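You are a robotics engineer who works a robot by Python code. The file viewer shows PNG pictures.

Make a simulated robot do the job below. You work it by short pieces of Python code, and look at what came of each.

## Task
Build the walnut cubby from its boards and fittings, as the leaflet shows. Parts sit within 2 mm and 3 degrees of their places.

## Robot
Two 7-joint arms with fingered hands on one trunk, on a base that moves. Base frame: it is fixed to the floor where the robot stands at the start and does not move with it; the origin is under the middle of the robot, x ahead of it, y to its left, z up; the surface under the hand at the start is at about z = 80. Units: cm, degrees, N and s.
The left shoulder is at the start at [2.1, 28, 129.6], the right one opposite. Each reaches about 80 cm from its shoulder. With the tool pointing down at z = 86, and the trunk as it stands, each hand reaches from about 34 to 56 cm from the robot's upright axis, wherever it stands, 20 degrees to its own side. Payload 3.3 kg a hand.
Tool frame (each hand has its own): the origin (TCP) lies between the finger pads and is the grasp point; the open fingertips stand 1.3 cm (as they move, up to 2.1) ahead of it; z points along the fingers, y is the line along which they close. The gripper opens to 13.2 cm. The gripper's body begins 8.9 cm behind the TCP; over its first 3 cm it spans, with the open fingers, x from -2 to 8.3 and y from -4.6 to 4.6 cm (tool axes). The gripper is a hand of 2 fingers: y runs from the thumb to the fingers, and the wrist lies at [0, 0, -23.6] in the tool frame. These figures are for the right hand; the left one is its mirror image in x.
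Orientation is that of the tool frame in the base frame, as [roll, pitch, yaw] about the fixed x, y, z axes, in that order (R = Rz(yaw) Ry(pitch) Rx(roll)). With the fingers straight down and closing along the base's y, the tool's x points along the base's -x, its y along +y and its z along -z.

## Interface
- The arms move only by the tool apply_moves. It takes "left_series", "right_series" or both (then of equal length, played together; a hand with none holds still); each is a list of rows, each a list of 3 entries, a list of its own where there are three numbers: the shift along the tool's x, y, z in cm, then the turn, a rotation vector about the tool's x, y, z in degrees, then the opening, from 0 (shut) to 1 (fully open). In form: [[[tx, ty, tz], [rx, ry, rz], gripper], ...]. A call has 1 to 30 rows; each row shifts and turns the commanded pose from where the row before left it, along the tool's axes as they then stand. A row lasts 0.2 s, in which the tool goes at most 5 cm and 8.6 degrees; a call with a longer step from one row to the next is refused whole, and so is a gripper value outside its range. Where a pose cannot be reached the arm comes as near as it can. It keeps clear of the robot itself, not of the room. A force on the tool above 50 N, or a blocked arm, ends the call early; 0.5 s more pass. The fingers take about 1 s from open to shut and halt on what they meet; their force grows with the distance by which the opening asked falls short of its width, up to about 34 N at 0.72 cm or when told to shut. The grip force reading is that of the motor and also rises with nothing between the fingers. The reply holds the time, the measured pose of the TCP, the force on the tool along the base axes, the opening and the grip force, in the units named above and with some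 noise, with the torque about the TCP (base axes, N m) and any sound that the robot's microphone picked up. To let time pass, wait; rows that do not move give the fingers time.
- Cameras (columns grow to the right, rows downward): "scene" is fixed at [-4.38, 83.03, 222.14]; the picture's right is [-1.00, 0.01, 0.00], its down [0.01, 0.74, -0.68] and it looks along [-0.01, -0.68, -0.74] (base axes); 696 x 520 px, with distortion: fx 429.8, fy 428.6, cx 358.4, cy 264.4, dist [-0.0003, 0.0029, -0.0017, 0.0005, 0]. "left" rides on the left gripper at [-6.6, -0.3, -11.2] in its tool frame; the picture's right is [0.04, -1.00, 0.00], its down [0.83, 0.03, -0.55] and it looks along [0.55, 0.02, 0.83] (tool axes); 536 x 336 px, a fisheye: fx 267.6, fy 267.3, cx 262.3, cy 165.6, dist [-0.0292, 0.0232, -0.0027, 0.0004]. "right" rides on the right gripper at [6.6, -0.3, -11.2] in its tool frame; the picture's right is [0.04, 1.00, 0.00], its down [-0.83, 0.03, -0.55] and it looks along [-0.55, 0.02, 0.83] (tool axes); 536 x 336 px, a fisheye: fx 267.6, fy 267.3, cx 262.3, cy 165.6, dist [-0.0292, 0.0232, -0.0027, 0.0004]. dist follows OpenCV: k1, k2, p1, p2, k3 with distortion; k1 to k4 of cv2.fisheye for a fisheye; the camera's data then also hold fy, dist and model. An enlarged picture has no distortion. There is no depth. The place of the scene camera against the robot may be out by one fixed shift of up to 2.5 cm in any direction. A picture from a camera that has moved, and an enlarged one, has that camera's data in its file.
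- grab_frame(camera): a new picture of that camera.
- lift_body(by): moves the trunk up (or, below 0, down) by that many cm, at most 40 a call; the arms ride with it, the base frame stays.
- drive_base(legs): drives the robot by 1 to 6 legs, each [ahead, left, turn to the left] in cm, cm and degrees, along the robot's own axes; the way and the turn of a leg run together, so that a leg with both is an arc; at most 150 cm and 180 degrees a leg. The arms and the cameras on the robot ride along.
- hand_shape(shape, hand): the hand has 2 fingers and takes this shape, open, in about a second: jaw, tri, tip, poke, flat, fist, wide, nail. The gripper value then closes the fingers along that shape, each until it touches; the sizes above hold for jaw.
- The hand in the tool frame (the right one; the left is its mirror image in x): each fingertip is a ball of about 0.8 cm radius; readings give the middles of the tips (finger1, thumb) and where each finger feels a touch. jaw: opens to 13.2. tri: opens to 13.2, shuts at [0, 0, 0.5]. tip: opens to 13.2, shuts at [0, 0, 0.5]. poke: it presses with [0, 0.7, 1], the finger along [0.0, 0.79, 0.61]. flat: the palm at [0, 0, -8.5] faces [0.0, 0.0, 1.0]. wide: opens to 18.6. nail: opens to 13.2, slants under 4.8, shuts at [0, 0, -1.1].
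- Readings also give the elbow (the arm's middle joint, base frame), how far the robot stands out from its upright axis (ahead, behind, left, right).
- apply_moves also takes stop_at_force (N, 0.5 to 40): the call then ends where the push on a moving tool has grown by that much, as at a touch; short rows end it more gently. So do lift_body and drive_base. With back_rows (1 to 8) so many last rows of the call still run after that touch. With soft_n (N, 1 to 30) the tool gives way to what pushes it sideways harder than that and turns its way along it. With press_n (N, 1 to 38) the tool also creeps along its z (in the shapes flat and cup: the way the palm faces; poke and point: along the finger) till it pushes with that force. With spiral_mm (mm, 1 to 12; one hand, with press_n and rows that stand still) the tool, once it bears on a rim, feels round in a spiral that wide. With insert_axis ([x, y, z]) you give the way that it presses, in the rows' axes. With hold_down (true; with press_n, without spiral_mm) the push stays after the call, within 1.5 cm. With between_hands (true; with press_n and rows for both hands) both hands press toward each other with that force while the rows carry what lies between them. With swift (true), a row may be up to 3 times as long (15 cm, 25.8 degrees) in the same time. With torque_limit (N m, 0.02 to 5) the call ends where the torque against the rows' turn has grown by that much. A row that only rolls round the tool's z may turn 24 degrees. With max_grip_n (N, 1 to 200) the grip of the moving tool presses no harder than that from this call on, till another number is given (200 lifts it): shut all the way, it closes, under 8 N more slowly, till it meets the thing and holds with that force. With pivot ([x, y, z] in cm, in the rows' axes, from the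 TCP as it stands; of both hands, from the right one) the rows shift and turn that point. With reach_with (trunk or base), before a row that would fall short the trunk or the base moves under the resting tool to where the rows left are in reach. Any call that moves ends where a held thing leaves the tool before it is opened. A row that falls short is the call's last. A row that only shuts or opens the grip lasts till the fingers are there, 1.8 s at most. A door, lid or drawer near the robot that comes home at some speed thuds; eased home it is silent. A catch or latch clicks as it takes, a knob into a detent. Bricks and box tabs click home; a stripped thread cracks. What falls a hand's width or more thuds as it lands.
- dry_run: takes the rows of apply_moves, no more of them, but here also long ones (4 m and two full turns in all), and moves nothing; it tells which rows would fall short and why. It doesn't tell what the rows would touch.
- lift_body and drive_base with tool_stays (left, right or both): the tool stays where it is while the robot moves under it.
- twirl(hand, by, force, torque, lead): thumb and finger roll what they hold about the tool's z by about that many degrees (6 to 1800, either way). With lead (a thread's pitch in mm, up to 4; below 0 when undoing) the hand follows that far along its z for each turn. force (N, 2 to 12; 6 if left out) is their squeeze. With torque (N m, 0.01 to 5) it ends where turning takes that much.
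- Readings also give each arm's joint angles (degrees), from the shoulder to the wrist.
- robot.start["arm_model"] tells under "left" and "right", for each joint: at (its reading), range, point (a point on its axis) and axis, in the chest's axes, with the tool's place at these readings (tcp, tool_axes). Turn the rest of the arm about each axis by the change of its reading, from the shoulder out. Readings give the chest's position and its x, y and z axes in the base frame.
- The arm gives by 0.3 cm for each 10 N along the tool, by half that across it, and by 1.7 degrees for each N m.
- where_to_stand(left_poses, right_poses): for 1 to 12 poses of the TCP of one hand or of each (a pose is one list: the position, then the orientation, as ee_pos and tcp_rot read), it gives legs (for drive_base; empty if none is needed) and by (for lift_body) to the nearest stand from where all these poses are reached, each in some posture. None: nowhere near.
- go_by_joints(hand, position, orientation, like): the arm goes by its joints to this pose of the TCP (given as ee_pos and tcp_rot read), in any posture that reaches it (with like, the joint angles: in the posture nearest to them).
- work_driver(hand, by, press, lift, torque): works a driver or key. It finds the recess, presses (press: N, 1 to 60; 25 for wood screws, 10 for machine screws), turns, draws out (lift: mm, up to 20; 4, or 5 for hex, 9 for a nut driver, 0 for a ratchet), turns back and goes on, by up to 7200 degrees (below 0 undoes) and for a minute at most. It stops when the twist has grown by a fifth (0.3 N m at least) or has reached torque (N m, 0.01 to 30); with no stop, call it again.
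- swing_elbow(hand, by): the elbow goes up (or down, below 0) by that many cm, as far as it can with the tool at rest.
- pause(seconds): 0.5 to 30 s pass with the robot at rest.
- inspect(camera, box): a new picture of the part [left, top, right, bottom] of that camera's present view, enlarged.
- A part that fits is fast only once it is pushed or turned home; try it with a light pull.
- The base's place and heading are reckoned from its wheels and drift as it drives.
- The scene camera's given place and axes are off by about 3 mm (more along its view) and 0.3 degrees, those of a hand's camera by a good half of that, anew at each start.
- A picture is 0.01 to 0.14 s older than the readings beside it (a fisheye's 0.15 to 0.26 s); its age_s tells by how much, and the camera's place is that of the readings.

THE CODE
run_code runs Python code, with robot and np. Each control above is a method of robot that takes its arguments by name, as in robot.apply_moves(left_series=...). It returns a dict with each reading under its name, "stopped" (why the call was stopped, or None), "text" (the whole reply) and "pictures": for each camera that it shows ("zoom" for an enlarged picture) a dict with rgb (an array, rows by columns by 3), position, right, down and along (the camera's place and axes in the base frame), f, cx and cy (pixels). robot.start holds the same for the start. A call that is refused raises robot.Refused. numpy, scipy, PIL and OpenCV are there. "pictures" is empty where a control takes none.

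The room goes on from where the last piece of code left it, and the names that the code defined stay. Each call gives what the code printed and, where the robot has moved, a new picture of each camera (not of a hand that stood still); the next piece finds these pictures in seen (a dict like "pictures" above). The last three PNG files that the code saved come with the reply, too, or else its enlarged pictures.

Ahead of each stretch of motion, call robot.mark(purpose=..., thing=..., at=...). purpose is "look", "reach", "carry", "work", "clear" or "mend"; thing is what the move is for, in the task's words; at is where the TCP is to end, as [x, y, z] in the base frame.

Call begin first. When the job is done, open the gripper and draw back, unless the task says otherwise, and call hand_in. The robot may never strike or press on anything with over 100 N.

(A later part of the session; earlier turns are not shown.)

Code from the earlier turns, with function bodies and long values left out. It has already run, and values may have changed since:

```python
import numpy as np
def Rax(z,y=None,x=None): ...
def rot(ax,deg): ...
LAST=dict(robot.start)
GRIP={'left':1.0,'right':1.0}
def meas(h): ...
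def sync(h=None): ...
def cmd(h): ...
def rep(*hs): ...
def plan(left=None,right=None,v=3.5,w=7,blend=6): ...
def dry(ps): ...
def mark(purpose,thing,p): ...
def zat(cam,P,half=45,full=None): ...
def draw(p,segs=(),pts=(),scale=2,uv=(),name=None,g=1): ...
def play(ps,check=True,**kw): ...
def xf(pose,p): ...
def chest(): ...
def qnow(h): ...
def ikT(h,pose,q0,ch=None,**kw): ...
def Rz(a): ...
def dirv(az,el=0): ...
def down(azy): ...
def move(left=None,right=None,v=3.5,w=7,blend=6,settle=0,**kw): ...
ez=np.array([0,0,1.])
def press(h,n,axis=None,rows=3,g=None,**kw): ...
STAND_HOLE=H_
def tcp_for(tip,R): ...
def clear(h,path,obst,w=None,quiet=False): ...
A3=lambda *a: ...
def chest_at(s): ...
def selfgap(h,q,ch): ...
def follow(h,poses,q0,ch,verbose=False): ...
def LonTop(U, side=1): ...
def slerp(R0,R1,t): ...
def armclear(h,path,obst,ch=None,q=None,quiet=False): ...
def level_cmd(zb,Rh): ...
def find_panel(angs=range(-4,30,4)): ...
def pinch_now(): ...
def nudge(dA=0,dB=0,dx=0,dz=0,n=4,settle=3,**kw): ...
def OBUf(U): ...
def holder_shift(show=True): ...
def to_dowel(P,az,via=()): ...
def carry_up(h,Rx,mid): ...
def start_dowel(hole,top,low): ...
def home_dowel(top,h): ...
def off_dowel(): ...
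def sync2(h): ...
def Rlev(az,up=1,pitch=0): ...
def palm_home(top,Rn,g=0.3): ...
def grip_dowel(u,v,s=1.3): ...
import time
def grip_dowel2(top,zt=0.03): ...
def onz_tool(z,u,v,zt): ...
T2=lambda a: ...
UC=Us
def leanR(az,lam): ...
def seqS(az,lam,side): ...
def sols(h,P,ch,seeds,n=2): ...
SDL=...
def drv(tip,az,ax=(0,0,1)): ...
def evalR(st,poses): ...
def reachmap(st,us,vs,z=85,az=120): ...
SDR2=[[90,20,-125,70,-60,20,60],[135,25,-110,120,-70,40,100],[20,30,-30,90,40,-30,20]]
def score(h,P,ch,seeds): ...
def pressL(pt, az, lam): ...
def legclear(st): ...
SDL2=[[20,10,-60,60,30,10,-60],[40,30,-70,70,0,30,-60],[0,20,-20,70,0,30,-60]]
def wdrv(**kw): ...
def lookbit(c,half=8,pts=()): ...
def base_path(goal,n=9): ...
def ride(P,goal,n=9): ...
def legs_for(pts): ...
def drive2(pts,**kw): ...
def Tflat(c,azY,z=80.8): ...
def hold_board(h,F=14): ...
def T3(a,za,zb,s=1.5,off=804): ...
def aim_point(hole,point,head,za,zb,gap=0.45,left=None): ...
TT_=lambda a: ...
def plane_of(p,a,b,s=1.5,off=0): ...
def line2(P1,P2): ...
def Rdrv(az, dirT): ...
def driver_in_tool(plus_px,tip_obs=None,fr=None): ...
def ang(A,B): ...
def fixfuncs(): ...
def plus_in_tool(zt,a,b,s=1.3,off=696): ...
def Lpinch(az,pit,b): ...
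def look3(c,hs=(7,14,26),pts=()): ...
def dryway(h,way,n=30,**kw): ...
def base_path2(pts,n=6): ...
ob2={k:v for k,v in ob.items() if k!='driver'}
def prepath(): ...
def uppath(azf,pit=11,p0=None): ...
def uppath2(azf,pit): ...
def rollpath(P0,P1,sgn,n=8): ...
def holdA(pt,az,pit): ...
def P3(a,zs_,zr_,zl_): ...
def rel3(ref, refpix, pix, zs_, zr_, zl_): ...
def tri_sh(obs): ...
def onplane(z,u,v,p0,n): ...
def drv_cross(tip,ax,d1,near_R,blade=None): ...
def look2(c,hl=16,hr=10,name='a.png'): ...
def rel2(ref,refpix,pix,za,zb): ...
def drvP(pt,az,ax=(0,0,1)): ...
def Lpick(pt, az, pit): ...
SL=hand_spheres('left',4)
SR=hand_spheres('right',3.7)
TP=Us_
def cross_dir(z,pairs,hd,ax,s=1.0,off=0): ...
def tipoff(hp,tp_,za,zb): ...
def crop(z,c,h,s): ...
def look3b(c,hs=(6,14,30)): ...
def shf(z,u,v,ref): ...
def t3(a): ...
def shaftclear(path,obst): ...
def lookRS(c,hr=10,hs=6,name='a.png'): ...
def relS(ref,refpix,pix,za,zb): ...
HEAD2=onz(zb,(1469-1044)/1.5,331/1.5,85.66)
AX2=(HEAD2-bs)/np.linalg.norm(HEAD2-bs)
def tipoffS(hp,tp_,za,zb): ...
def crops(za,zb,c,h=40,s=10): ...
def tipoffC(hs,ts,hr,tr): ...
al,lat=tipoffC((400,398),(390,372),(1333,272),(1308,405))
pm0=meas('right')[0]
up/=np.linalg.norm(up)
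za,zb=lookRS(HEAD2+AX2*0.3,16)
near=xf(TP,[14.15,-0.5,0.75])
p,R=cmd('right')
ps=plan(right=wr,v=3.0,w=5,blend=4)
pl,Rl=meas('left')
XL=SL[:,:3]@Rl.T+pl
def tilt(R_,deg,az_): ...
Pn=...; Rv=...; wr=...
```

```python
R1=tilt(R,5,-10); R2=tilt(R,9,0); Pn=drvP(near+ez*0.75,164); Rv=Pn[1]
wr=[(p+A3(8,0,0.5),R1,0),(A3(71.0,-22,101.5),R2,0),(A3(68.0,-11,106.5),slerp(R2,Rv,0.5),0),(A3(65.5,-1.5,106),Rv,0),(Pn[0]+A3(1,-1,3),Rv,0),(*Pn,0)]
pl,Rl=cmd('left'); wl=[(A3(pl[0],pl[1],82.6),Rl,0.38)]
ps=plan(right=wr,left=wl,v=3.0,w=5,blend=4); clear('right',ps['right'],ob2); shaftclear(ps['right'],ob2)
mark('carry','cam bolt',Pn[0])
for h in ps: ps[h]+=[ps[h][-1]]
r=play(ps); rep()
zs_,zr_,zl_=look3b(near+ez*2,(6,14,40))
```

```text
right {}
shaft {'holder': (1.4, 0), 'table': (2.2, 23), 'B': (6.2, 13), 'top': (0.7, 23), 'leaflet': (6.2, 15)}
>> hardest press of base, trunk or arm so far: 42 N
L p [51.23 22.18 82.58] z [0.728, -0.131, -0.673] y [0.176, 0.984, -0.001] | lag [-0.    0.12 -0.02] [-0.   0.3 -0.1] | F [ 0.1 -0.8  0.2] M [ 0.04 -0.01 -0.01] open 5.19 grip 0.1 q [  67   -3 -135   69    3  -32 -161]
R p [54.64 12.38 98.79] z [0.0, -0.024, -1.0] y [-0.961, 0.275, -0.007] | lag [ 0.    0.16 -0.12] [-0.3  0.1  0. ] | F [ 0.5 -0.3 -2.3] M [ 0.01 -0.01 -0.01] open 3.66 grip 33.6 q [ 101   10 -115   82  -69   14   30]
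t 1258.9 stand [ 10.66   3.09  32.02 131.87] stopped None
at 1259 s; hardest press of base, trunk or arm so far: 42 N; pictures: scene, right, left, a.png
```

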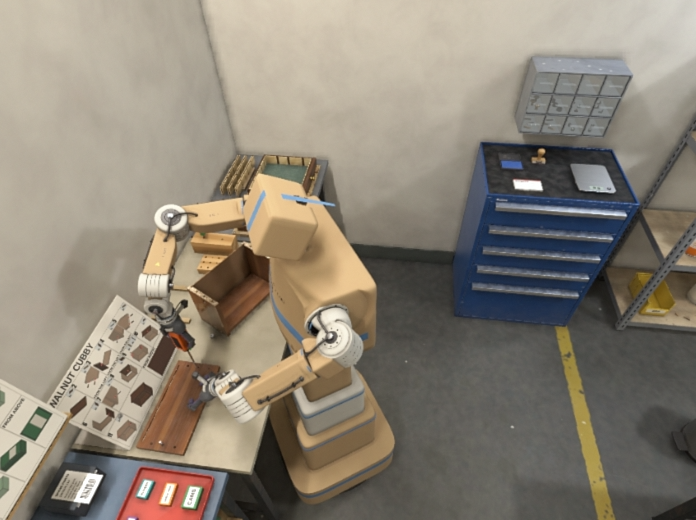

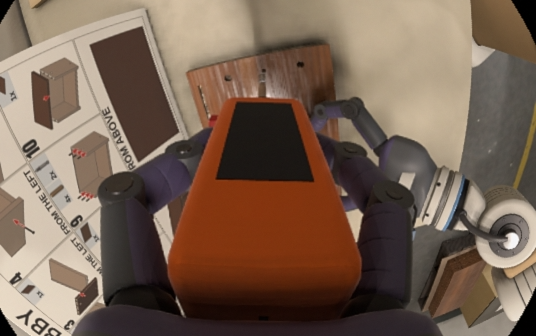

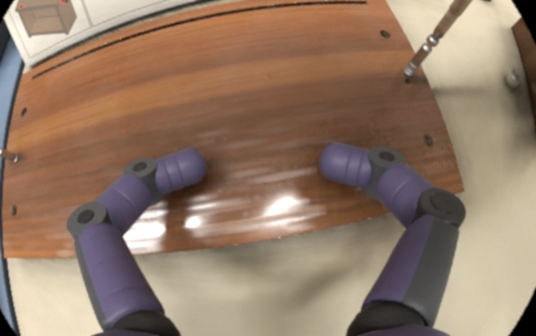

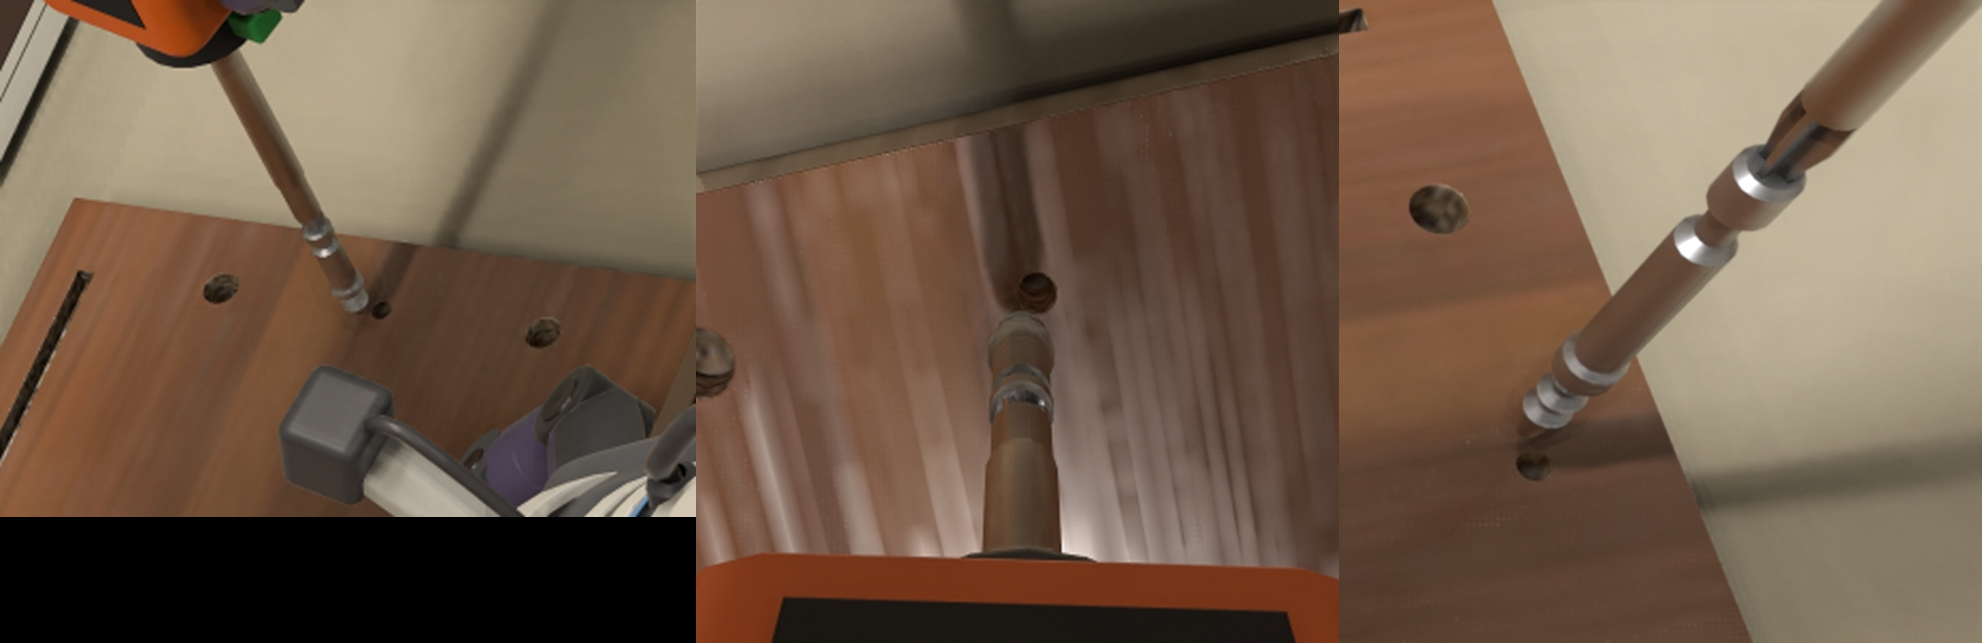

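```python
fp=((382,311),(1037,292),(1533,466))
ring,e1=rel3(near,fp,((355,302),(1022,334),(1546,409)),zs_,zr_,zl_); hf,e2=rel3(near,fp,((316,228),(1022,408),(1771,172)),zs_,zr_,zl_)
axb=(ring-hf)/np.linalg.norm(ring-hf); pt=hf+axb*3.86; print(ring-near,e1,hf-near,e2,axb,np.linalg.norm(ring-hf),'point',pt-near)
p,R=cmd('right'); p1=p-(pt-near)+ez*0.2; pl,Rl=cmd('left')
mark('carry','cam bolt',p1)
r=play({'right':[(p+(p1-p)*A3(0.7,0.7,0.4),R,0),(p1,R,0),(p1,R,0),(p1,R,0)],'left':[(pl-ez*d_,Rl,GRIP['left']) for d_ in(0.35,0.6,0.8,0.9)]},check=False); rep()
zs_,zr_,zl_=look3b(near+ez*1,(6,12,24))
```

```text
[0.27 0.25 0.84] [0.05, 0.05, 0.0] [0.24 0.21 4.2 ] [0.05, 0.05, 0.02] [ 0.01  0.01 -1.  ] 3.359319197075444 point [0.27 0.26 0.34]
>> hardest press of base, trunk or arm so far: 42 N
L p [51.31 22.12 81.87] z [0.729, -0.131, -0.672] y [0.176, 0.984, -0.001] | lag [0.08 0.06 0.17] [-0.   0.2 -0.1] | F [0.  0.8 4.8] M [ 0.02  0.   -0.02] open 5.17 grip 0.0 q [  65   -4 -135   67    3  -31 -161]
R p [54.42 12.06 98.69] z [0.001, -0.02, -1.0] y [-0.961, 0.277, -0.007] | lag [ 0.06  0.09 -0.08] [-0.1  0.1 -0.1] | F [-0.1  0.5 -3.4] M [-0.02 -0.04  0.  ] open 3.66 grip 34.4 q [ 101   11 -115   84  -69   13   31]
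t 1259.8 stand [ 10.66   3.09  32.02 131.88] stopped None
at 1260 s; hardest press of base, trunk or arm so far: 42 N; pictures: scene, right, left, a.png
```

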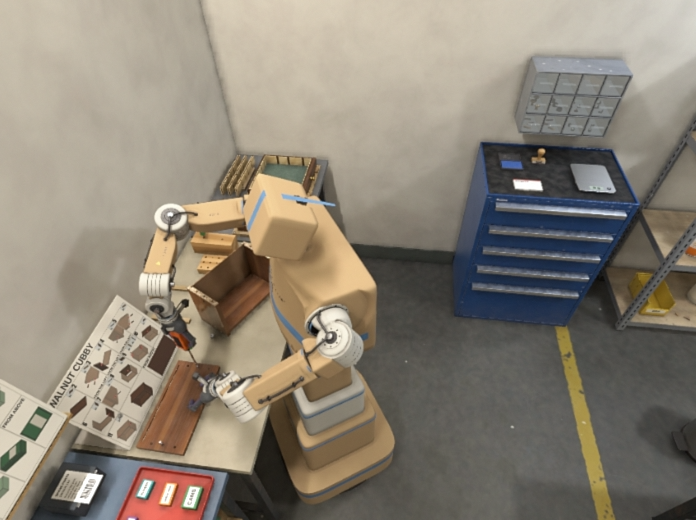

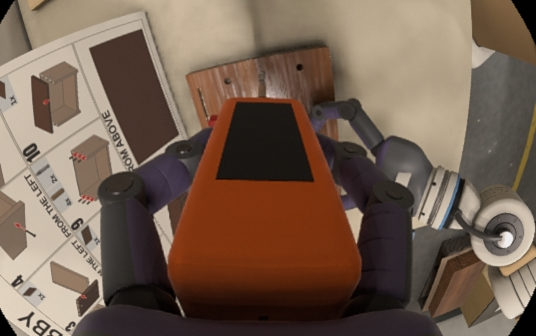

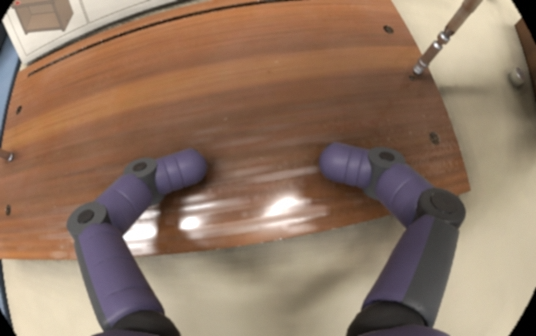

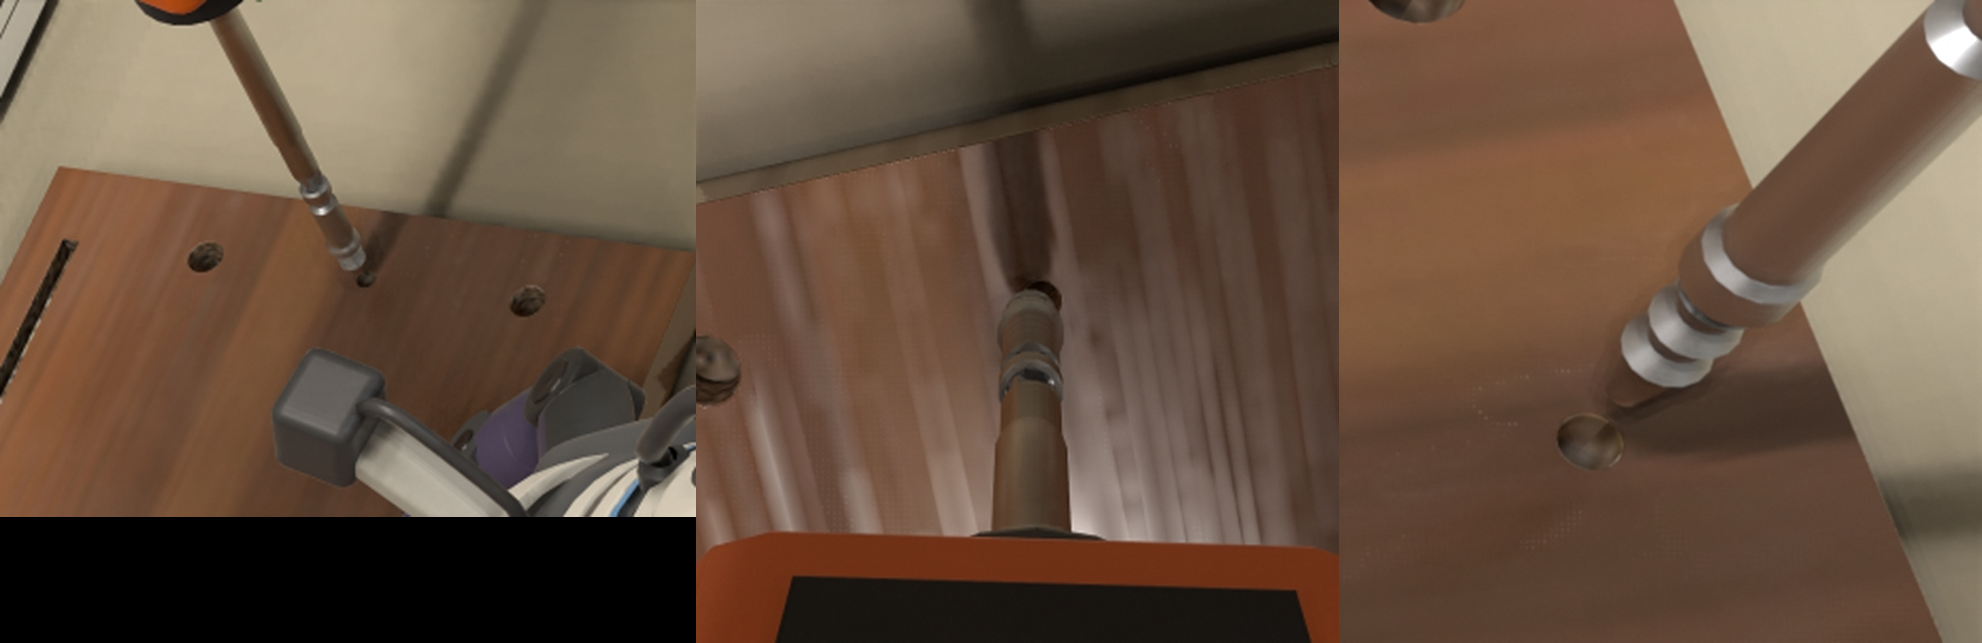

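```python
fp=((366,279),(1042,300),(1590,441))
ring,e1=rel3(near,fp,((353,260),(1031,313),(1665,350)),zs_,zr_,zl_); print(ring-near,e1)
d=ring-near-ez*0.5; p,R=cmd('right'); p1=p-d+ez*0.08
r=play({'right':[(p+(p1-p)*A3(0.8,0.8,0.5),R,0),(p1,R,0),(p1,R,0)]},check=False); rep('right')
zs_,zr_,zl_=look3b(near+ez*1,(6,12,24))
```

```text
[ 0.11 -0.06  0.78] [0.01, 0.0, 0.01]
>> hardest press of base, trunk or arm so far: 42 N
R p [54.24 12.25 98.4 ] z [-0.001, -0.023, -1.0] y [-0.961, 0.277, -0.005] | lag [-0.01  0.22 -0.18] [-0.3  0.2 -0.1] | F [-0.3  0.6 -2.9] M [-0.02 -0.02  0.01] open 3.66 grip 34.2 q [ 100   10 -115   83  -69   13   31]
t 1260.5 stand [ 10.66   3.09  32.02 131.87] stopped None
at 1261 s; hardest press of base, trunk or arm so far: 42 N; pictures: scene, a.png
```

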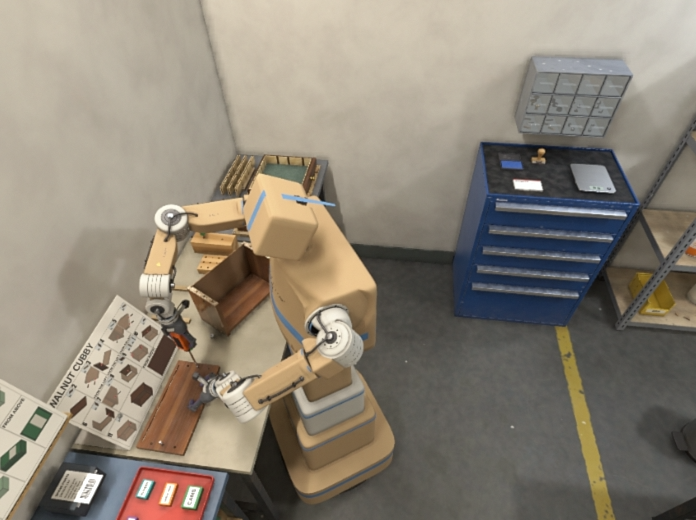

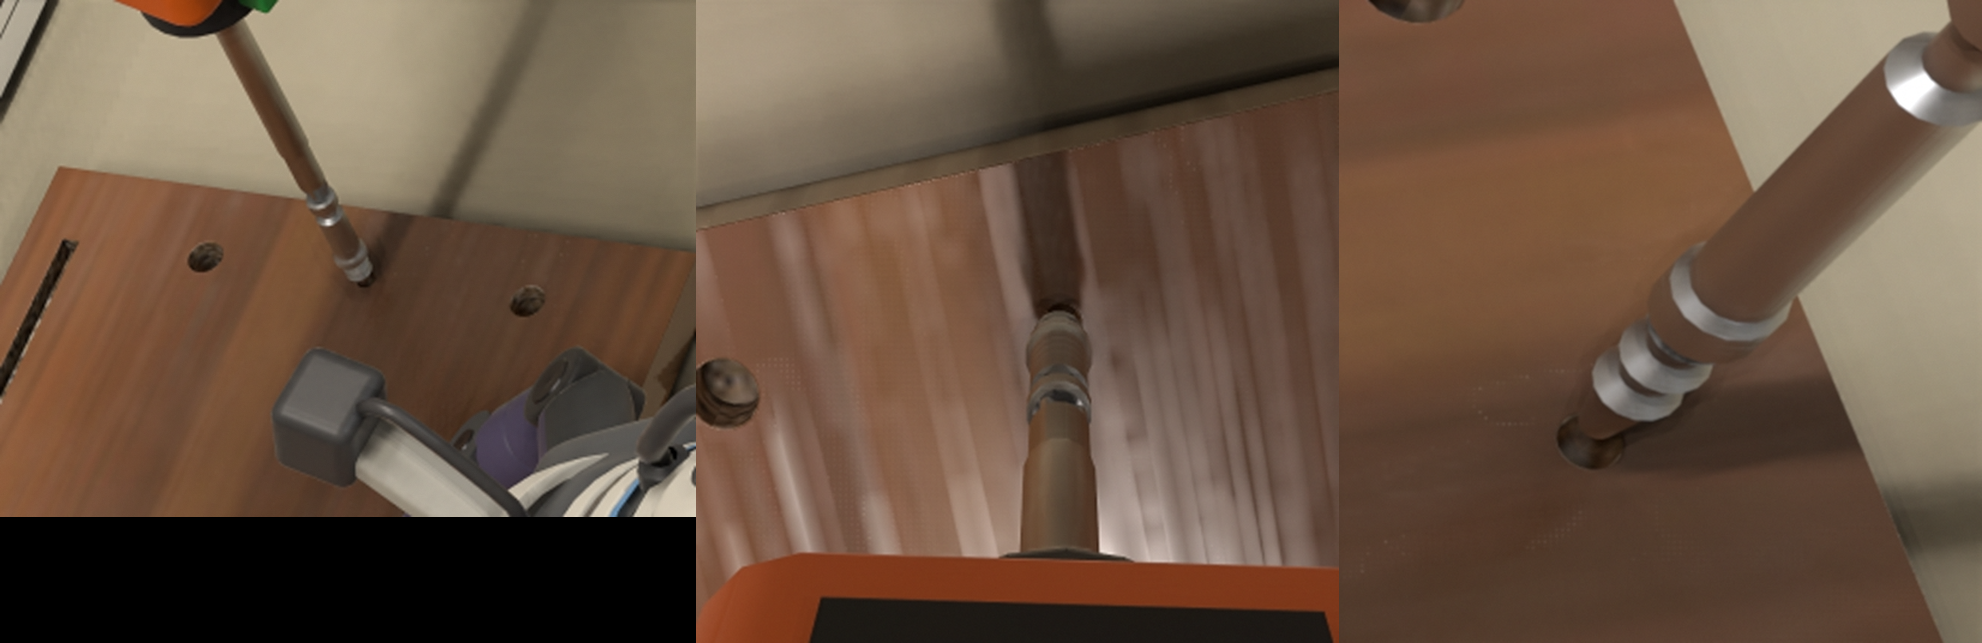

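```python
fp=((366,279),(1059,321),(1590,441))
ring,e1=rel3(near,fp,((361,271),(1059,333),(1637,384)),zs_,zr_,zl_); print(ring-near,e1)
d=ring-near; lat=A3(d[0],d[1],0); p,R=cmd('right'); pm0=meas('right')[0]
mark('work','cam bolt',p-ez*0.5)
r=move(right=[(p-lat*0.7-ez*0.08,R,0),(p-lat*0.7-ez*0.9,R,0)],v=0.1,blend=0.03,stop_at_force=3); rep(); print(meas('right')[0]-pm0)
zs_,zr_,zl_=look3b(near+ez*1,(6,12,24))
```

```text
[0.   0.03 0.52] [0.06, 0.01, 0.06]
>> hardest press of base, trunk or arm so far: 42 N
>> stopped in row 8 (right hand): the force on the tool changed by as much as was asked; the commanded pose now lies on the row's line, as far along as the tool got
L p [51.29 22.09 81.9 ] z [0.728, -0.13, -0.673] y [0.174, 0.985, -0.002] | lag [0.06 0.02 0.2 ] [-0.1  0.3 -0. ] | F [-0.2 -1.1  2.1] M [-0.07  0.01 -0.01] open 5.09 grip 0.0 q [  66   -4 -135   67    3  -31 -161]
R p [54.39 12.24 97.89] z [0.001, -0.022, -1.0] y [-0.96, 0.278, -0.007] | lag [0. 0. 0.] [0. 0. 0.] | F [ 0.2 -0.7 -3. ] M [0.01 0.03 0.03] open 3.66 grip 33.3 q [ 100   10 -115   83  -69   12   31]
t 1262.6 stand [ 10.65   3.09  32.02 131.86] stopped stopped in row 8 (right hand): the force on the tool changed by as much as was asked; the commanded pose now lies on the row's line, as far along as the tool got
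[ 0.15 -0.01 -0.51]
at 1263 s; hardest press of base, trunk or arm so far: 42 N; pictures: scene, right, a.png
```

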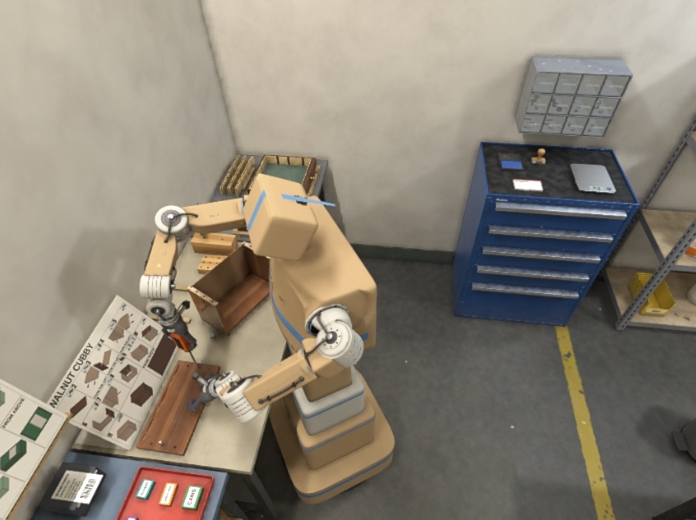

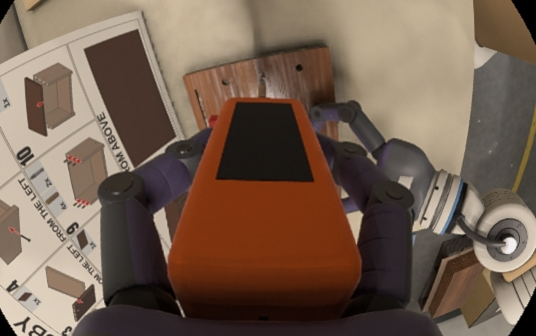

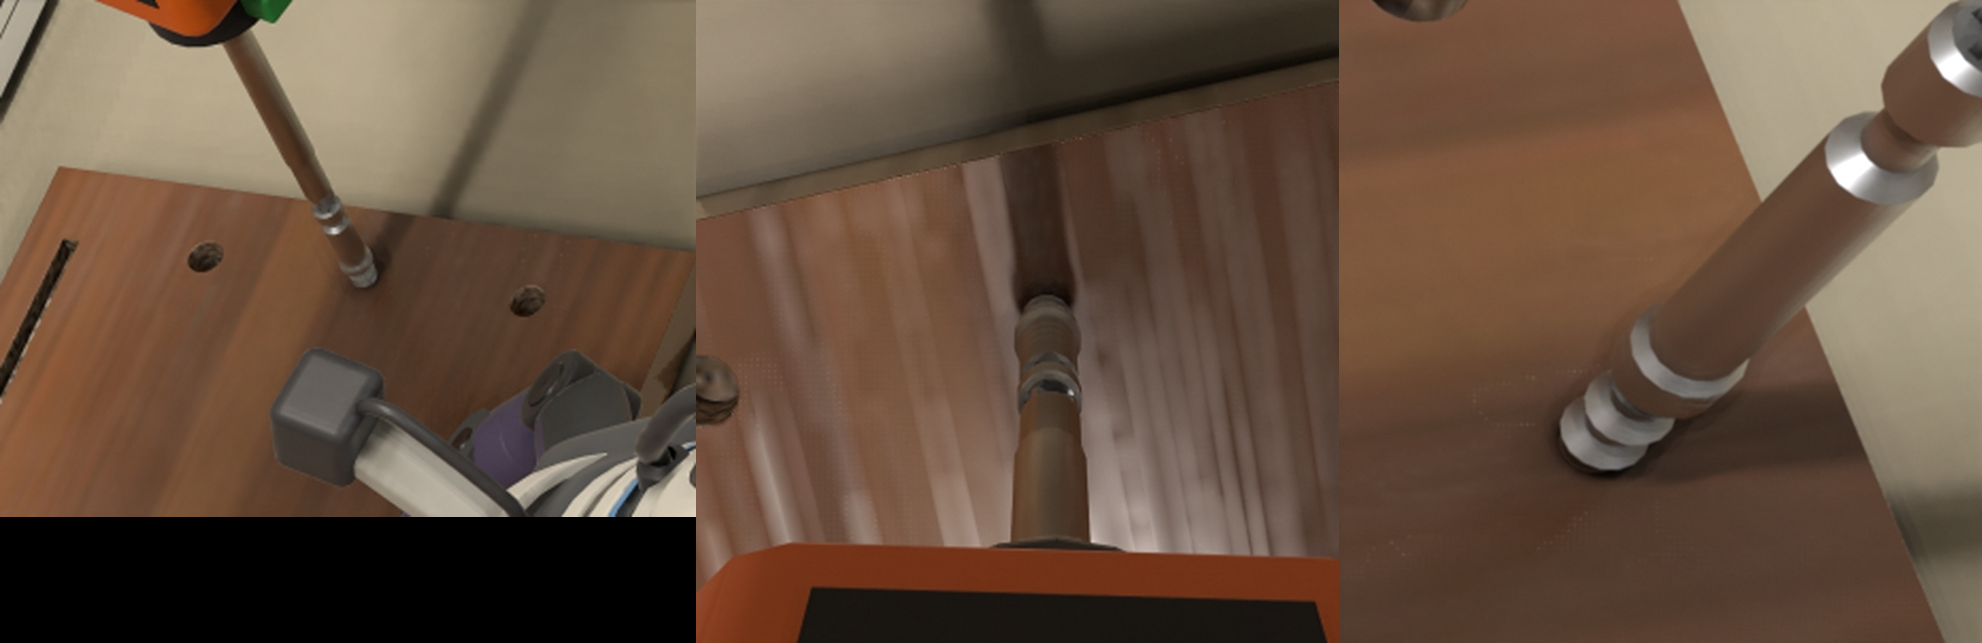

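```python
sync('left'); pl,Rl=cmd('left'); p,R=cmd('right')
mark('work','cam bolt',p-ez*0.9)
n_=8
r=play({'right':[(p-ez*0.6*(i+1)/n_,R,0) for i in range(n_)],'left':[(pl-ez*0.52*min(1,(i+1)/3),Rl,GRIP['left']) for i in range(n_)]},check=False); rep()
zl2=zat('left',[near+ez*1.2],30); draw(zl2,scale=1.2,name='b.png')
```

```text
>> hardest press of base, trunk or arm so far: 42 N
L p [51.36 22.08 81.83] z [0.732, -0.134, -0.668] y [0.177, 0.984, -0.003] | lag [ 0.07 -0.01  0.45] [-0.1 -0.4 -0.2] | F [-0.7  0.8 12.6] M [-0.01  0.08 -0.03] open 5.04 grip 0.1 q [  65   -4 -135   66    4  -31 -161]
R p [54.39 12.09 97.91] z [0.006, -0.023, -1.0] y [-0.962, 0.272, -0.012] | lag [-0.   -0.14  0.62] [-0.1 -0.3  0.4] | F [-0.   0.3  6.5] M [ 0.   -0.04  0.12] open 3.67 grip 33.9 q [ 100   10 -116   83  -69   12   30]
t 1264.6 stand [ 10.66   3.09  32.02 132.02] stopped None
at 1265 s; hardest press of base, trunk or arm so far: 42 N; pictures: scene, b.png
```

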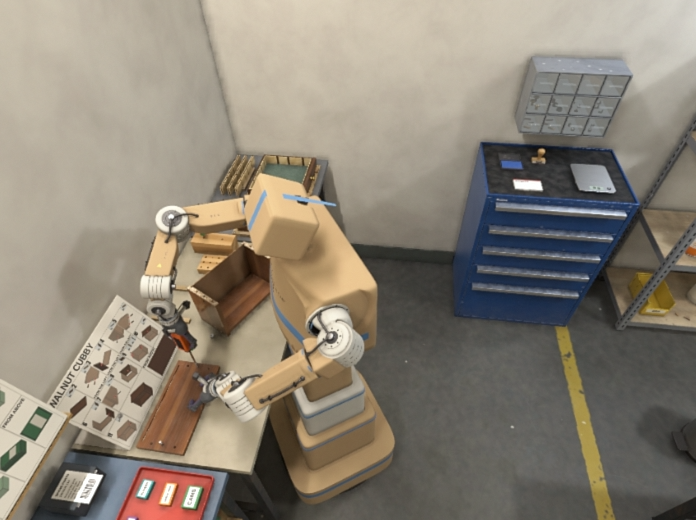

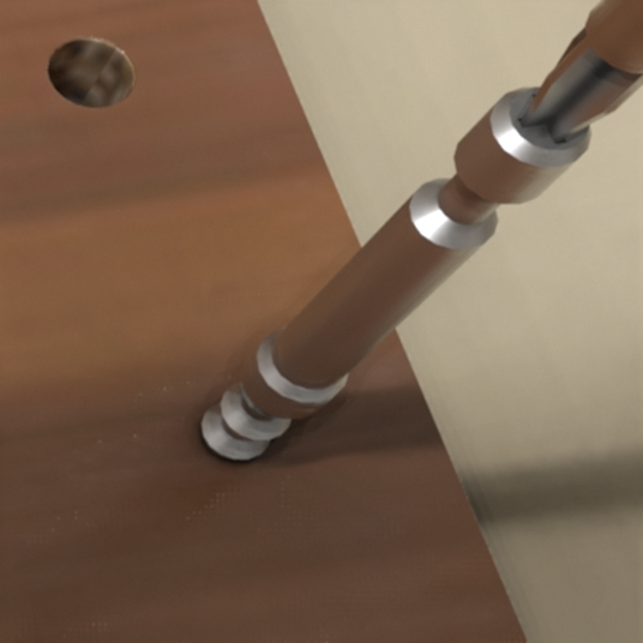

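```python
r=press('right',16,rows=6); rep('right')
if not r['stopped'] and abs(LAST['right_ft_torque'][2])>0.13:
    r=press('right',22,rows=16); rep()
zs_,zr_,zl_=look3b(near+ez*1.4,(6,12,30))
```

```text
>> hardest press of base, trunk or arm so far: 42 N
pressed [-0.12  0.17 -0.21] mean [0.75, -0.51, 10.41]
R p [54.27 12.26 97.7 ] z [0.009, -0.021, -1.0] y [-0.962, 0.272, -0.014] | lag [0. 0. 0.] [0. 0. 0.] | F [ 0.6 -0.9 12.4] M [-0.06 -0.09  0.24] open 3.68 grip 34.3 q [  99   10 -116   82  -68   12   30]
t 1269.8 stand [ 10.66   3.09  32.02 131.9 ] stopped None
>> hardest press of base, trunk or arm so far: 42 N
pressed [ 0.02 -0.05 -0.73] mean [0.76, -0.32, 16.5]
L p [51.25 22.26 81.92] z [0.732, -0.134, -0.668] y [0.177, 0.984, -0.003] | lag [-0.04  0.18  0.54] [-0.1 -0.4 -0.2] | F [-1.7 -0.1 14. ] M [0.   0.05 0.02] open 5.03 grip 0.1 q [  65   -4 -135   65    3  -30 -161]
R p [54.28 12.21 96.97] z [0.012, -0.023, -1.0] y [-0.965, 0.263, -0.017] | lag [0. 0. 0.] [0. 0. 0.] | F [ 0.7  0.3 17.8] M [ 0.   -0.2   0.51] open 3.71 grip 34.2 q [  98   10 -116   82  -68   11   30]
t 1273.4 stand [ 10.66   3.09  32.02 131.9 ] stopped None
at 1273 s; hardest press of base, trunk or arm so far: 42 N; pictures: scene, right, a.png
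```

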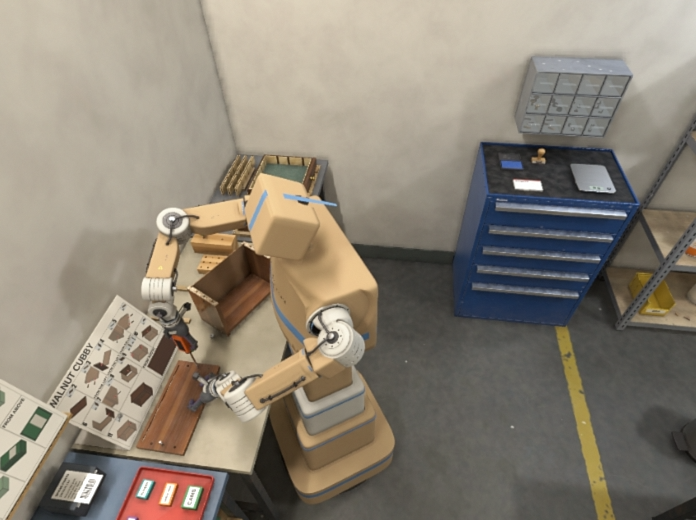

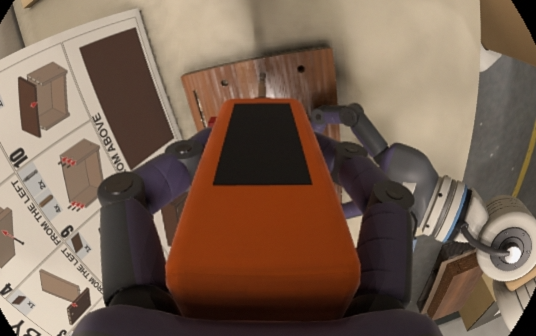

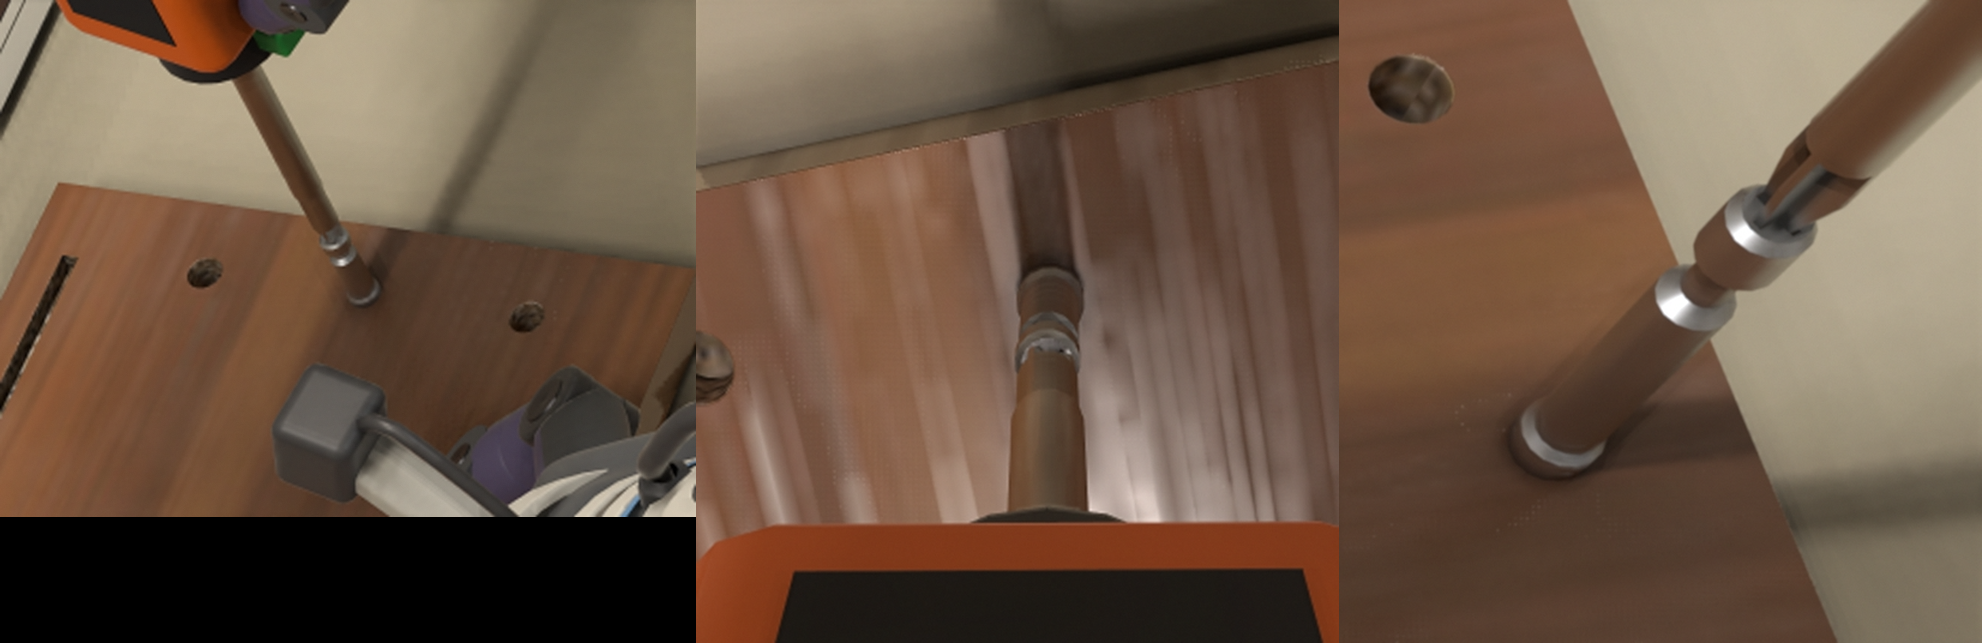

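```python
r=press('right',25,rows=3); rep('right')
p,R=cmd('right'); mark('clear','cam bolt',p+ez*3)
print(UC,SDL,SDL2,SDR2); print(robot.start['arm_model']['left']['range'] if 'range' in robot.start['arm_model']['left'] else [j['range'] for j in robot.start['arm_model']['left']['joints']])
```

```text
>> hardest press of base, trunk or arm so far: 42 N
pressed [ 0.01  0.02 -0.02] mean [0.51, -0.33, 21.03]
R p [54.29 12.23 96.95] z [0.013, -0.02, -1.0] y [-0.966, 0.26, -0.017] | lag [0. 0. 0.] [0. 0. 0.] | F [ 1.2  0.1 23.5] M [-0.08 -0.2   0.64] open 3.73 grip 34.2 q [  98   10 -116   82  -68   11   30]
t 1274.2 stand [ 10.66   3.09  32.02 131.98] stopped None
(array([ 48.51, -19.49,  82.05]), array([[-0.46,  0.89,  0.  ],
       [-0.89, -0.46,  0.  ],
       [ 0.  ,  0.  ,  1.  ]])) [[-30, 15, -30, 110, 30, -15, -150], [-30, 15, -30, 110, 30, -15, 30], [-30, 15, -30, 110, 30, -15, 150], [0, 30, -60, 100, 0, 40, 0], [0, 30, -60, 100, 0, 40, -150]] [[20, 10, -60, 60, 30, 10, -60], [40, 30, -70, 70, 0, 30, -60], [0, 20, -20, 70, 0, 30, -60]] [[90, 20, -125, 70, -60, 20, 60], [135, 25, -110, 120, -70, 40, 100], [20, 30, -30, 90, 40, -30, 20]]
[[-66.0, 170.0], [-23.0, 147.0], [-147.0, 147.0], [2.0, 144.0], [-84.0, 84.0], [-115.0, 115.0], [-172.0, 172.0]]
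at 1274 s; hardest press of base, trunk or arm so far: 42 N; pictures: scene
```

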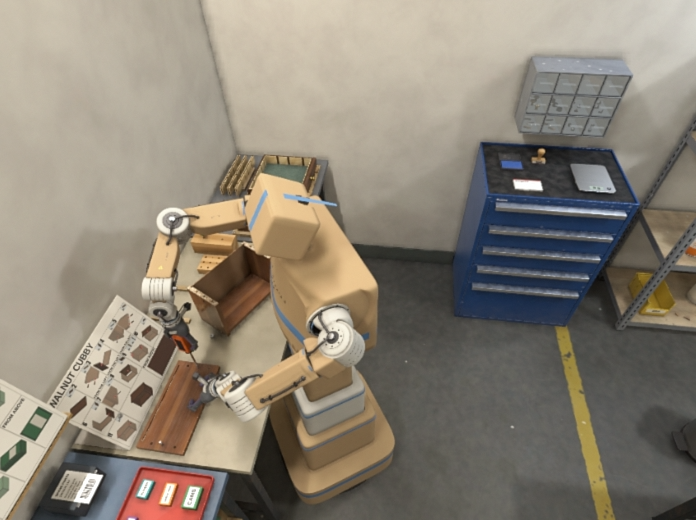

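```python
rng=np.random.default_rng(0)
def seedsL(n=10):
    out=[[-30,15,-30,110,30,-15,j7] for j7 in(-150,-60,30,120)]+[[10,20,-40,80,-30,-40,j7] for j7 in(-120,-30,60,150)]+[[60,10,-110,90,-50,-70,j7] for j7 in(-120,0,120)]
    return out
def pinchP(c,az,side): return (np.array(c,float),Rax(dirv(az),y=ez*side))
t0_=time.time() if 'time' in globals() else None
for st in [(-8,-5,30,124),(-8,-5,30,116),(-10,-5,20,120),(-8,-5,15,124)]:
    ch=chest_at(st)
    for side in (1,-1):
        print(st,side,sols('left',pinchP((23.7,18.3,80.8),-1.8,side),ch,seedsL(),2))
for st in [(2,-22,10,128),(2,-18,0,128),(5,-16,5,132),(0,-20,0,124)]:
    ch=chest_at(st)
    for side in (1,-1):
        print(st,legclear(np.array(st)),side,sols('left',LonTop(UC,side),ch,seedsL(),2))
```

```text
(-8, -5, 30, 124) 1 [([6, 15, -72, 70, 42, 18, 29], 38, 11)]
(-8, -5, 30, 124) -1 [([12, 16, -85, 67, 53, 12, -142], 30, 10), ([13, 16, -86, 67, 54, 12, -142], 30, 10)]
(-8, -5, 30, 116) 1 [([15, 25, -85, 95, 51, -1, 25], 33, 8), ([17, 25, -89, 94, 54, -3, 27], 30, 8)]
(-8, -5, 30, 116) -1 [([24, 25, -100, 93, 61, -6, -150], 22, 8), ([-20, -10, -6, 97, -29, 5, 164], 8, 3)]
(-10, -5, 20, 120) 1 [([-3, 20, -60, 88, 40, 12, 19], 43, 11), ([-5, 19, -56, 89, 37, 13, 17], 42, 10)]
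(-10, -5, 20, 120) -1 [([9, 24, -83, 85, 59, 3, -150], 22, 11), ([-21, -11, 0, 90, -26, 15, 161], 11, 3)]
(-8, -5, 15, 124) 1 [([-10, 18, -54, 80, 42, 22, 21], 41, 11)]
(-8, -5, 15, 124) -1 [([-3, 21, -70, 76, 58, 16, -150], 22, 11), ([-23, -11, 7, 82, -31, 25, 157], 12, 3)]
(2, -22, 10, 128) 2.3 1 [([48, 14, -109, 94, 56, -27, 40], 28, 7)]
(2, -22, 10, 128) 2.3 -1 [([49, 14, -111, 94, 57, -28, -139], 27, 7), ([-4, -13, -22, 98, -16, -13, 169], 3, 0)]
(2, -18, 0, 128) 4.7 1 [([40, 14, -103, 97, 66, -29, 27], 18, 5), ([37, 15, -99, 98, 63, -27, 25], 21, 4)]
(2, -18, 0, 128) 4.7 -1 [([39, 15, -101, 97, 64, -28, -154], 18, 5), ([82, -16, -140, 94, -79, -103, 35], 5, 7)]
(5, -16, 5, 132) 5.5 1 [([42, 4, -117, 83, 70, -29, 36], 14, 4), ([39, 5, -112, 84, 68, -27, 34], 16, 3)]
(5, -16, 5, 132) 5.5 -1 [([42, 4, -116, 83, 70, -29, -144], 14, 4), ([-8, -11, -35, 93, 1, -1, 166], 6, 2)]
(0, -20, 0, 124) 4.7 1 [([43, 20, -96, 105, 59, -33, 26], 25, 6), ([93, -14, -141, 103, -73, -99, -146], 6, 8)]
(0, -20, 0, 124) 4.7 -1 [([45, 20, -100, 105, 62, -34, -152], 20, 7), ([48, 19, -104, 105, 64, -36, -151], 20, 7)]
at 1274 s; hardest press of base, trunk or arm so far: 42 N; pictures: none, as the robot has not moved
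```

```python
pl,Rl=meas('left'); plc,Rlc=cmd('left'); print(plc,pl)
ball=xf((plc,Rlc),[0,0,-0.6])
for du,pit,az in ((-16,58,-10),(-16,62,-15),(-14,55,-12),(-17,66,-12)):
    R1=holdA((0,0),az,pit)[1]; way=[]
    for s_ in np.linspace(0,1,5)[1:]:
        R_=slerp(Rlc,R1,s_); way.append((ball+A3(du*s_,0,0)-R_@A3(0,0,-0.6),R_))
    q=qnow('left'); out=[]
    for P in way:
        q,e,m_=ikT('left',P,q,chest(),iters=30); out.append((round(e,1),round(m_),round(selfgap('left',q,chest()),1)))
    print(du,pit,az,out,np.round(q).astype(int),dryway('left',way,v=1.0)[1][:100])
print(LAST['left_fingertips'])
p,R=cmd('right'); Rs=down(90); Ps=tcp_for(STAND_HOLE+ez*1.2,Rs); print(Ps)
R2=tilt(down(100),10,-20)
wr=[(p+ez*5,R,0),(A3(65.5,-1,107),slerp(R,Rs,0.4),0),(A3(69,-12,107),slerp(R,R2,0.75),0),(A3(70,-27,103.5),R2,0),(Ps+A3(0.5,7,1.0),Rs,0),(Ps,Rs,0)]
ps=plan(right=wr,v=4.0,w=6,blend=4); dry(ps); clear('right',ps['right'],ob2); shaftclear([(x[0]-x[1][:,2]*3.6,x[1]) for x in ps['right']],ob2)
print(follow('right',[x[:2] for x in ps['right']][::3]+[(Ps-ez*7.8,Rs)],qnow('right'),chest(),True))
```

```text
[51.29 22.09 81.38] [51.25 22.28 81.93]
-16 58 -10 [(np.float64(0.0), 12, 9.7), (np.float64(0.0), 12, 8.9), (np.float64(0.0), 14, 7.3), (np.float64(0.0), 16, 5.6)] [  68    8 -131  100  -16  -49 -153] every row is in reach
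-16 62 -15 [(np.float64(0.0), 12, 9.9), (np.float64(0.0), 14, 9.4), (np.float64(0.0), 15, 8.1), (np.float64(0.0), 17, 6.6)] [  69    8 -128   98  -24  -42 -155] every row is in reach
-14 55 -12 [(np.float64(0.0), 11, 9.8), (np.float64(0.0), 11, 9.3), (np.float64(0.0), 12, 8.0), (np.float64(0.0), 12, 6.7)] [  69    6 -135   97   -9  -46 -158] every row is in reach
-17 66 -12 [(np.float64(0.0), 13, 9.9), (np.float64(0.0), 16, 9.2), (np.float64(0.0), 19, 7.9), (np.float64(0.0), 23, 6.2)] [  67    8 -121   98  -36  -43 -149] every row is in reach
[[-0.04, 3.32, -0.94], [-0.04, -3.39, -0.87]]
[ 65.15 -49.35 101.25]
dry(21): right hand would fall short: row 17, 18, 19, 21 (row 17: joint 3, 5 at its end (1 is at the shoulder); short by 3.0 cm and 3.0 degrees; another posture of the arm reaches the last pose; with reach_with the robot looks for a place from which the rows are in reach)
right fingertips at the last pose, as now bent (base frame): [[59.0, -54.8, 100.0], [58.3, -59.8, 100.1]]
right {}
shaft {'stand': (1.1, 20), 'holder': (6.1, 18), 'table': (5.1, 0), 'B': (6.4, 8), 'top': (3.6, 0)}
    [54.3 12.2 98.3] [ 103    9 -121   84  -63   15   32] e0.0 m20 gap16.3
    [ 58.8   7.  104. ] [ 112   19 -124   89  -65   21   37] e0.0 m19 gap18.5
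    [ 65.1  -1.1 106.7] [ 117   32 -128   86  -69   23   38] e0.0 m14 gap22.0
    [ 68.5 -10.9 106.9] [ 124   47 -135   94  -69   14   46] e0.0 m12 gap26.1
    [ 69.7 -22.4 104.6] [ 127   65 -137   95  -73    4   42] e0.0 m9 gap31.1
    [ 68.1 -33.9 102.9] [ 109   84 -108   82  -84   -2   25] e2.1 m0 gap34.4
    [ 65.5 -45.3 101.8] [100  87 -99  52 -84   0  -3] e4.3 m0 gap34.7
    [ 65.2 -49.3  93.5] [  89   81 -126   43  -63   26    1] e0.0 m21 gap34.2
(array([ 4.3,  0. , 16.3]), array([  89.03,   81.27, -125.94,   43.29,  -62.55,   26.01,    0.56]))
at 1274 s; hardest press of base, trunk or arm so far: 42 N; pictures: scene
```

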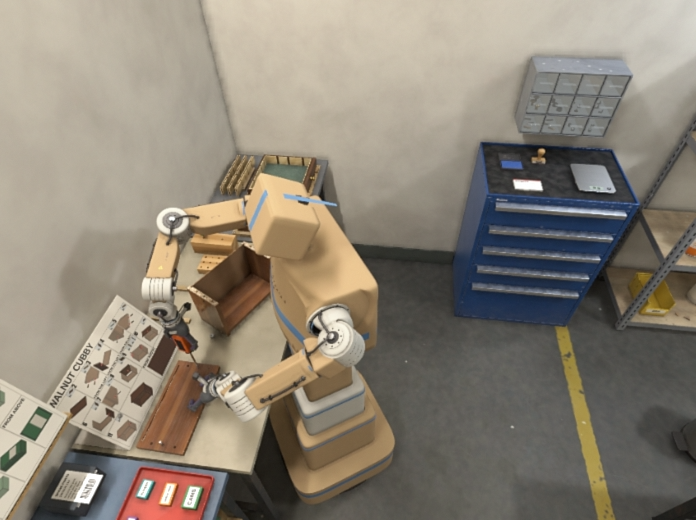

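```python
for um in (70,73):
  for tl,taz in ((10,-20),(16,-30),(20,-45)):
    for k,(w5,t5) in enumerate([(A3(0.5,7,1.0),0.5),(A3(1.5,6,0.3),0.8),(A3(-1,3,0.3),0.5)]):
        R2=tilt(down(100),tl,taz); R5=slerp(Rs,R2,t5); tip5=STAND_HOLE+ez*1.2+w5
        wr=[(p+ez*5,R,0),(A3(65.5,-1,107),slerp(R,Rs,0.4),0),(A3(69,-12,107),slerp(R,R2,0.75),0),(A3(um,-27,102),R2,0),(tcp_for(tip5,R5),R5,0),(Ps,Rs,0),(Ps-ez*7.8,Rs,0)]
        n_,tx=dryway('right',wr,v=4.0,w=6,blend=4); print(um,tl,k,n_,tx[:130])
```

```text
70 10 0 23 right hand would fall short: row 17, 18, 19 (row 17: joint 3, 5 at its end (1 is at the shoulder); short by 2.7 cm and 1.0 degrees
70 10 1 23 right hand would fall short: row 17, 18, 19 (row 17: joint 3, 5 at its end (1 is at the shoulder); short by 2.6 cm and 0.0 degrees
70 10 2 23 right hand would fall short: row 17, 18, 19 (row 17: joint 3, 5 at its end (1 is at the shoulder); short by 3.7 cm and 1.0 degrees
70 16 0 23 right hand would fall short: row 17, 18, 19 (row 17: joint 3, 5 at its end (1 is at the shoulder); short by 3.1 cm and 2.0 degrees
70 16 1 24 right hand would fall short: row 17, 18, 19, 20 (row 17: joint 3, 5 at its end (1 is at the shoulder); short by 0.8 cm and 0.0 deg
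70 16 2 24 right hand would fall short: row 17, 18, 19, 20 (row 17: joint 3, 5 at its end (1 is at the shoulder); short by 1.5 cm and 1.0 deg
70 20 0 24 right hand would fall short: row 18, 19, 20 (row 18: joint 3, 5 at its end (1 is at the shoulder); short by 3.4 cm and 2.0 degrees
70 20 1 24 right hand would fall short: row 18, 19, 20, 21 (row 18: joint 3, 5 at its end (1 is at the shoulder); short by 4.2 cm and 1.0 deg
70 20 2 24 right hand would fall short: row 17, 18, 19, 20 (row 17: joint 3, 5 at its end (1 is at the shoulder); short by 0.7 cm and 0.0 deg
73 10 0 23 right hand would fall short: row 17, 18, 19 (row 17: joint 3, 5 at its end (1 is at the shoulder); short by 1.1 cm and 0.0 degrees
73 10 1 23 right hand would fall short: row 17, 18, 19 (row 17: joint 5 at its end (1 is at the shoulder); short by 0.9 cm and 0.0 degrees; a
73 10 2 24 right hand would fall short: row 18, 19, 20 (row 18: joint 3, 5 at its end (1 is at the shoulder); short by 2.7 cm and 1.0 degrees
73 16 0 24 right hand would fall short: row 18, 19, 20 (row 18: joint 3, 5 at its end (1 is at the shoulder); short by 2.7 cm and 1.0 degrees
73 16 1 24 every row is in reach
73 16 2 24 right hand would fall short: row 18, 19, 20 (row 18: joint 5 at its end (1 is at the shoulder); short by 3.9 cm and 2.0 degrees; a
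73 20 0 24 right hand would fall short: row 18, 19, 20 (row 18: joint 3, 5 at its end (1 is at the shoulder); short by 2.1 cm and 1.0 degrees
73 20 1 24 right hand would fall short: row 18, 19, 20 (row 18: joint 3, 5 at its end (1 is at the shoulder); short by 3.0 cm and 1.0 degrees
73 20 2 24 right hand would fall short: row 18, 19, 20 (row 18: joint 3, 5 at its end (1 is at the shoulder); short by 3.2 cm and 2.0 degrees
at 1274 s; hardest press of base, trunk or arm so far: 42 N; pictures: scene
```

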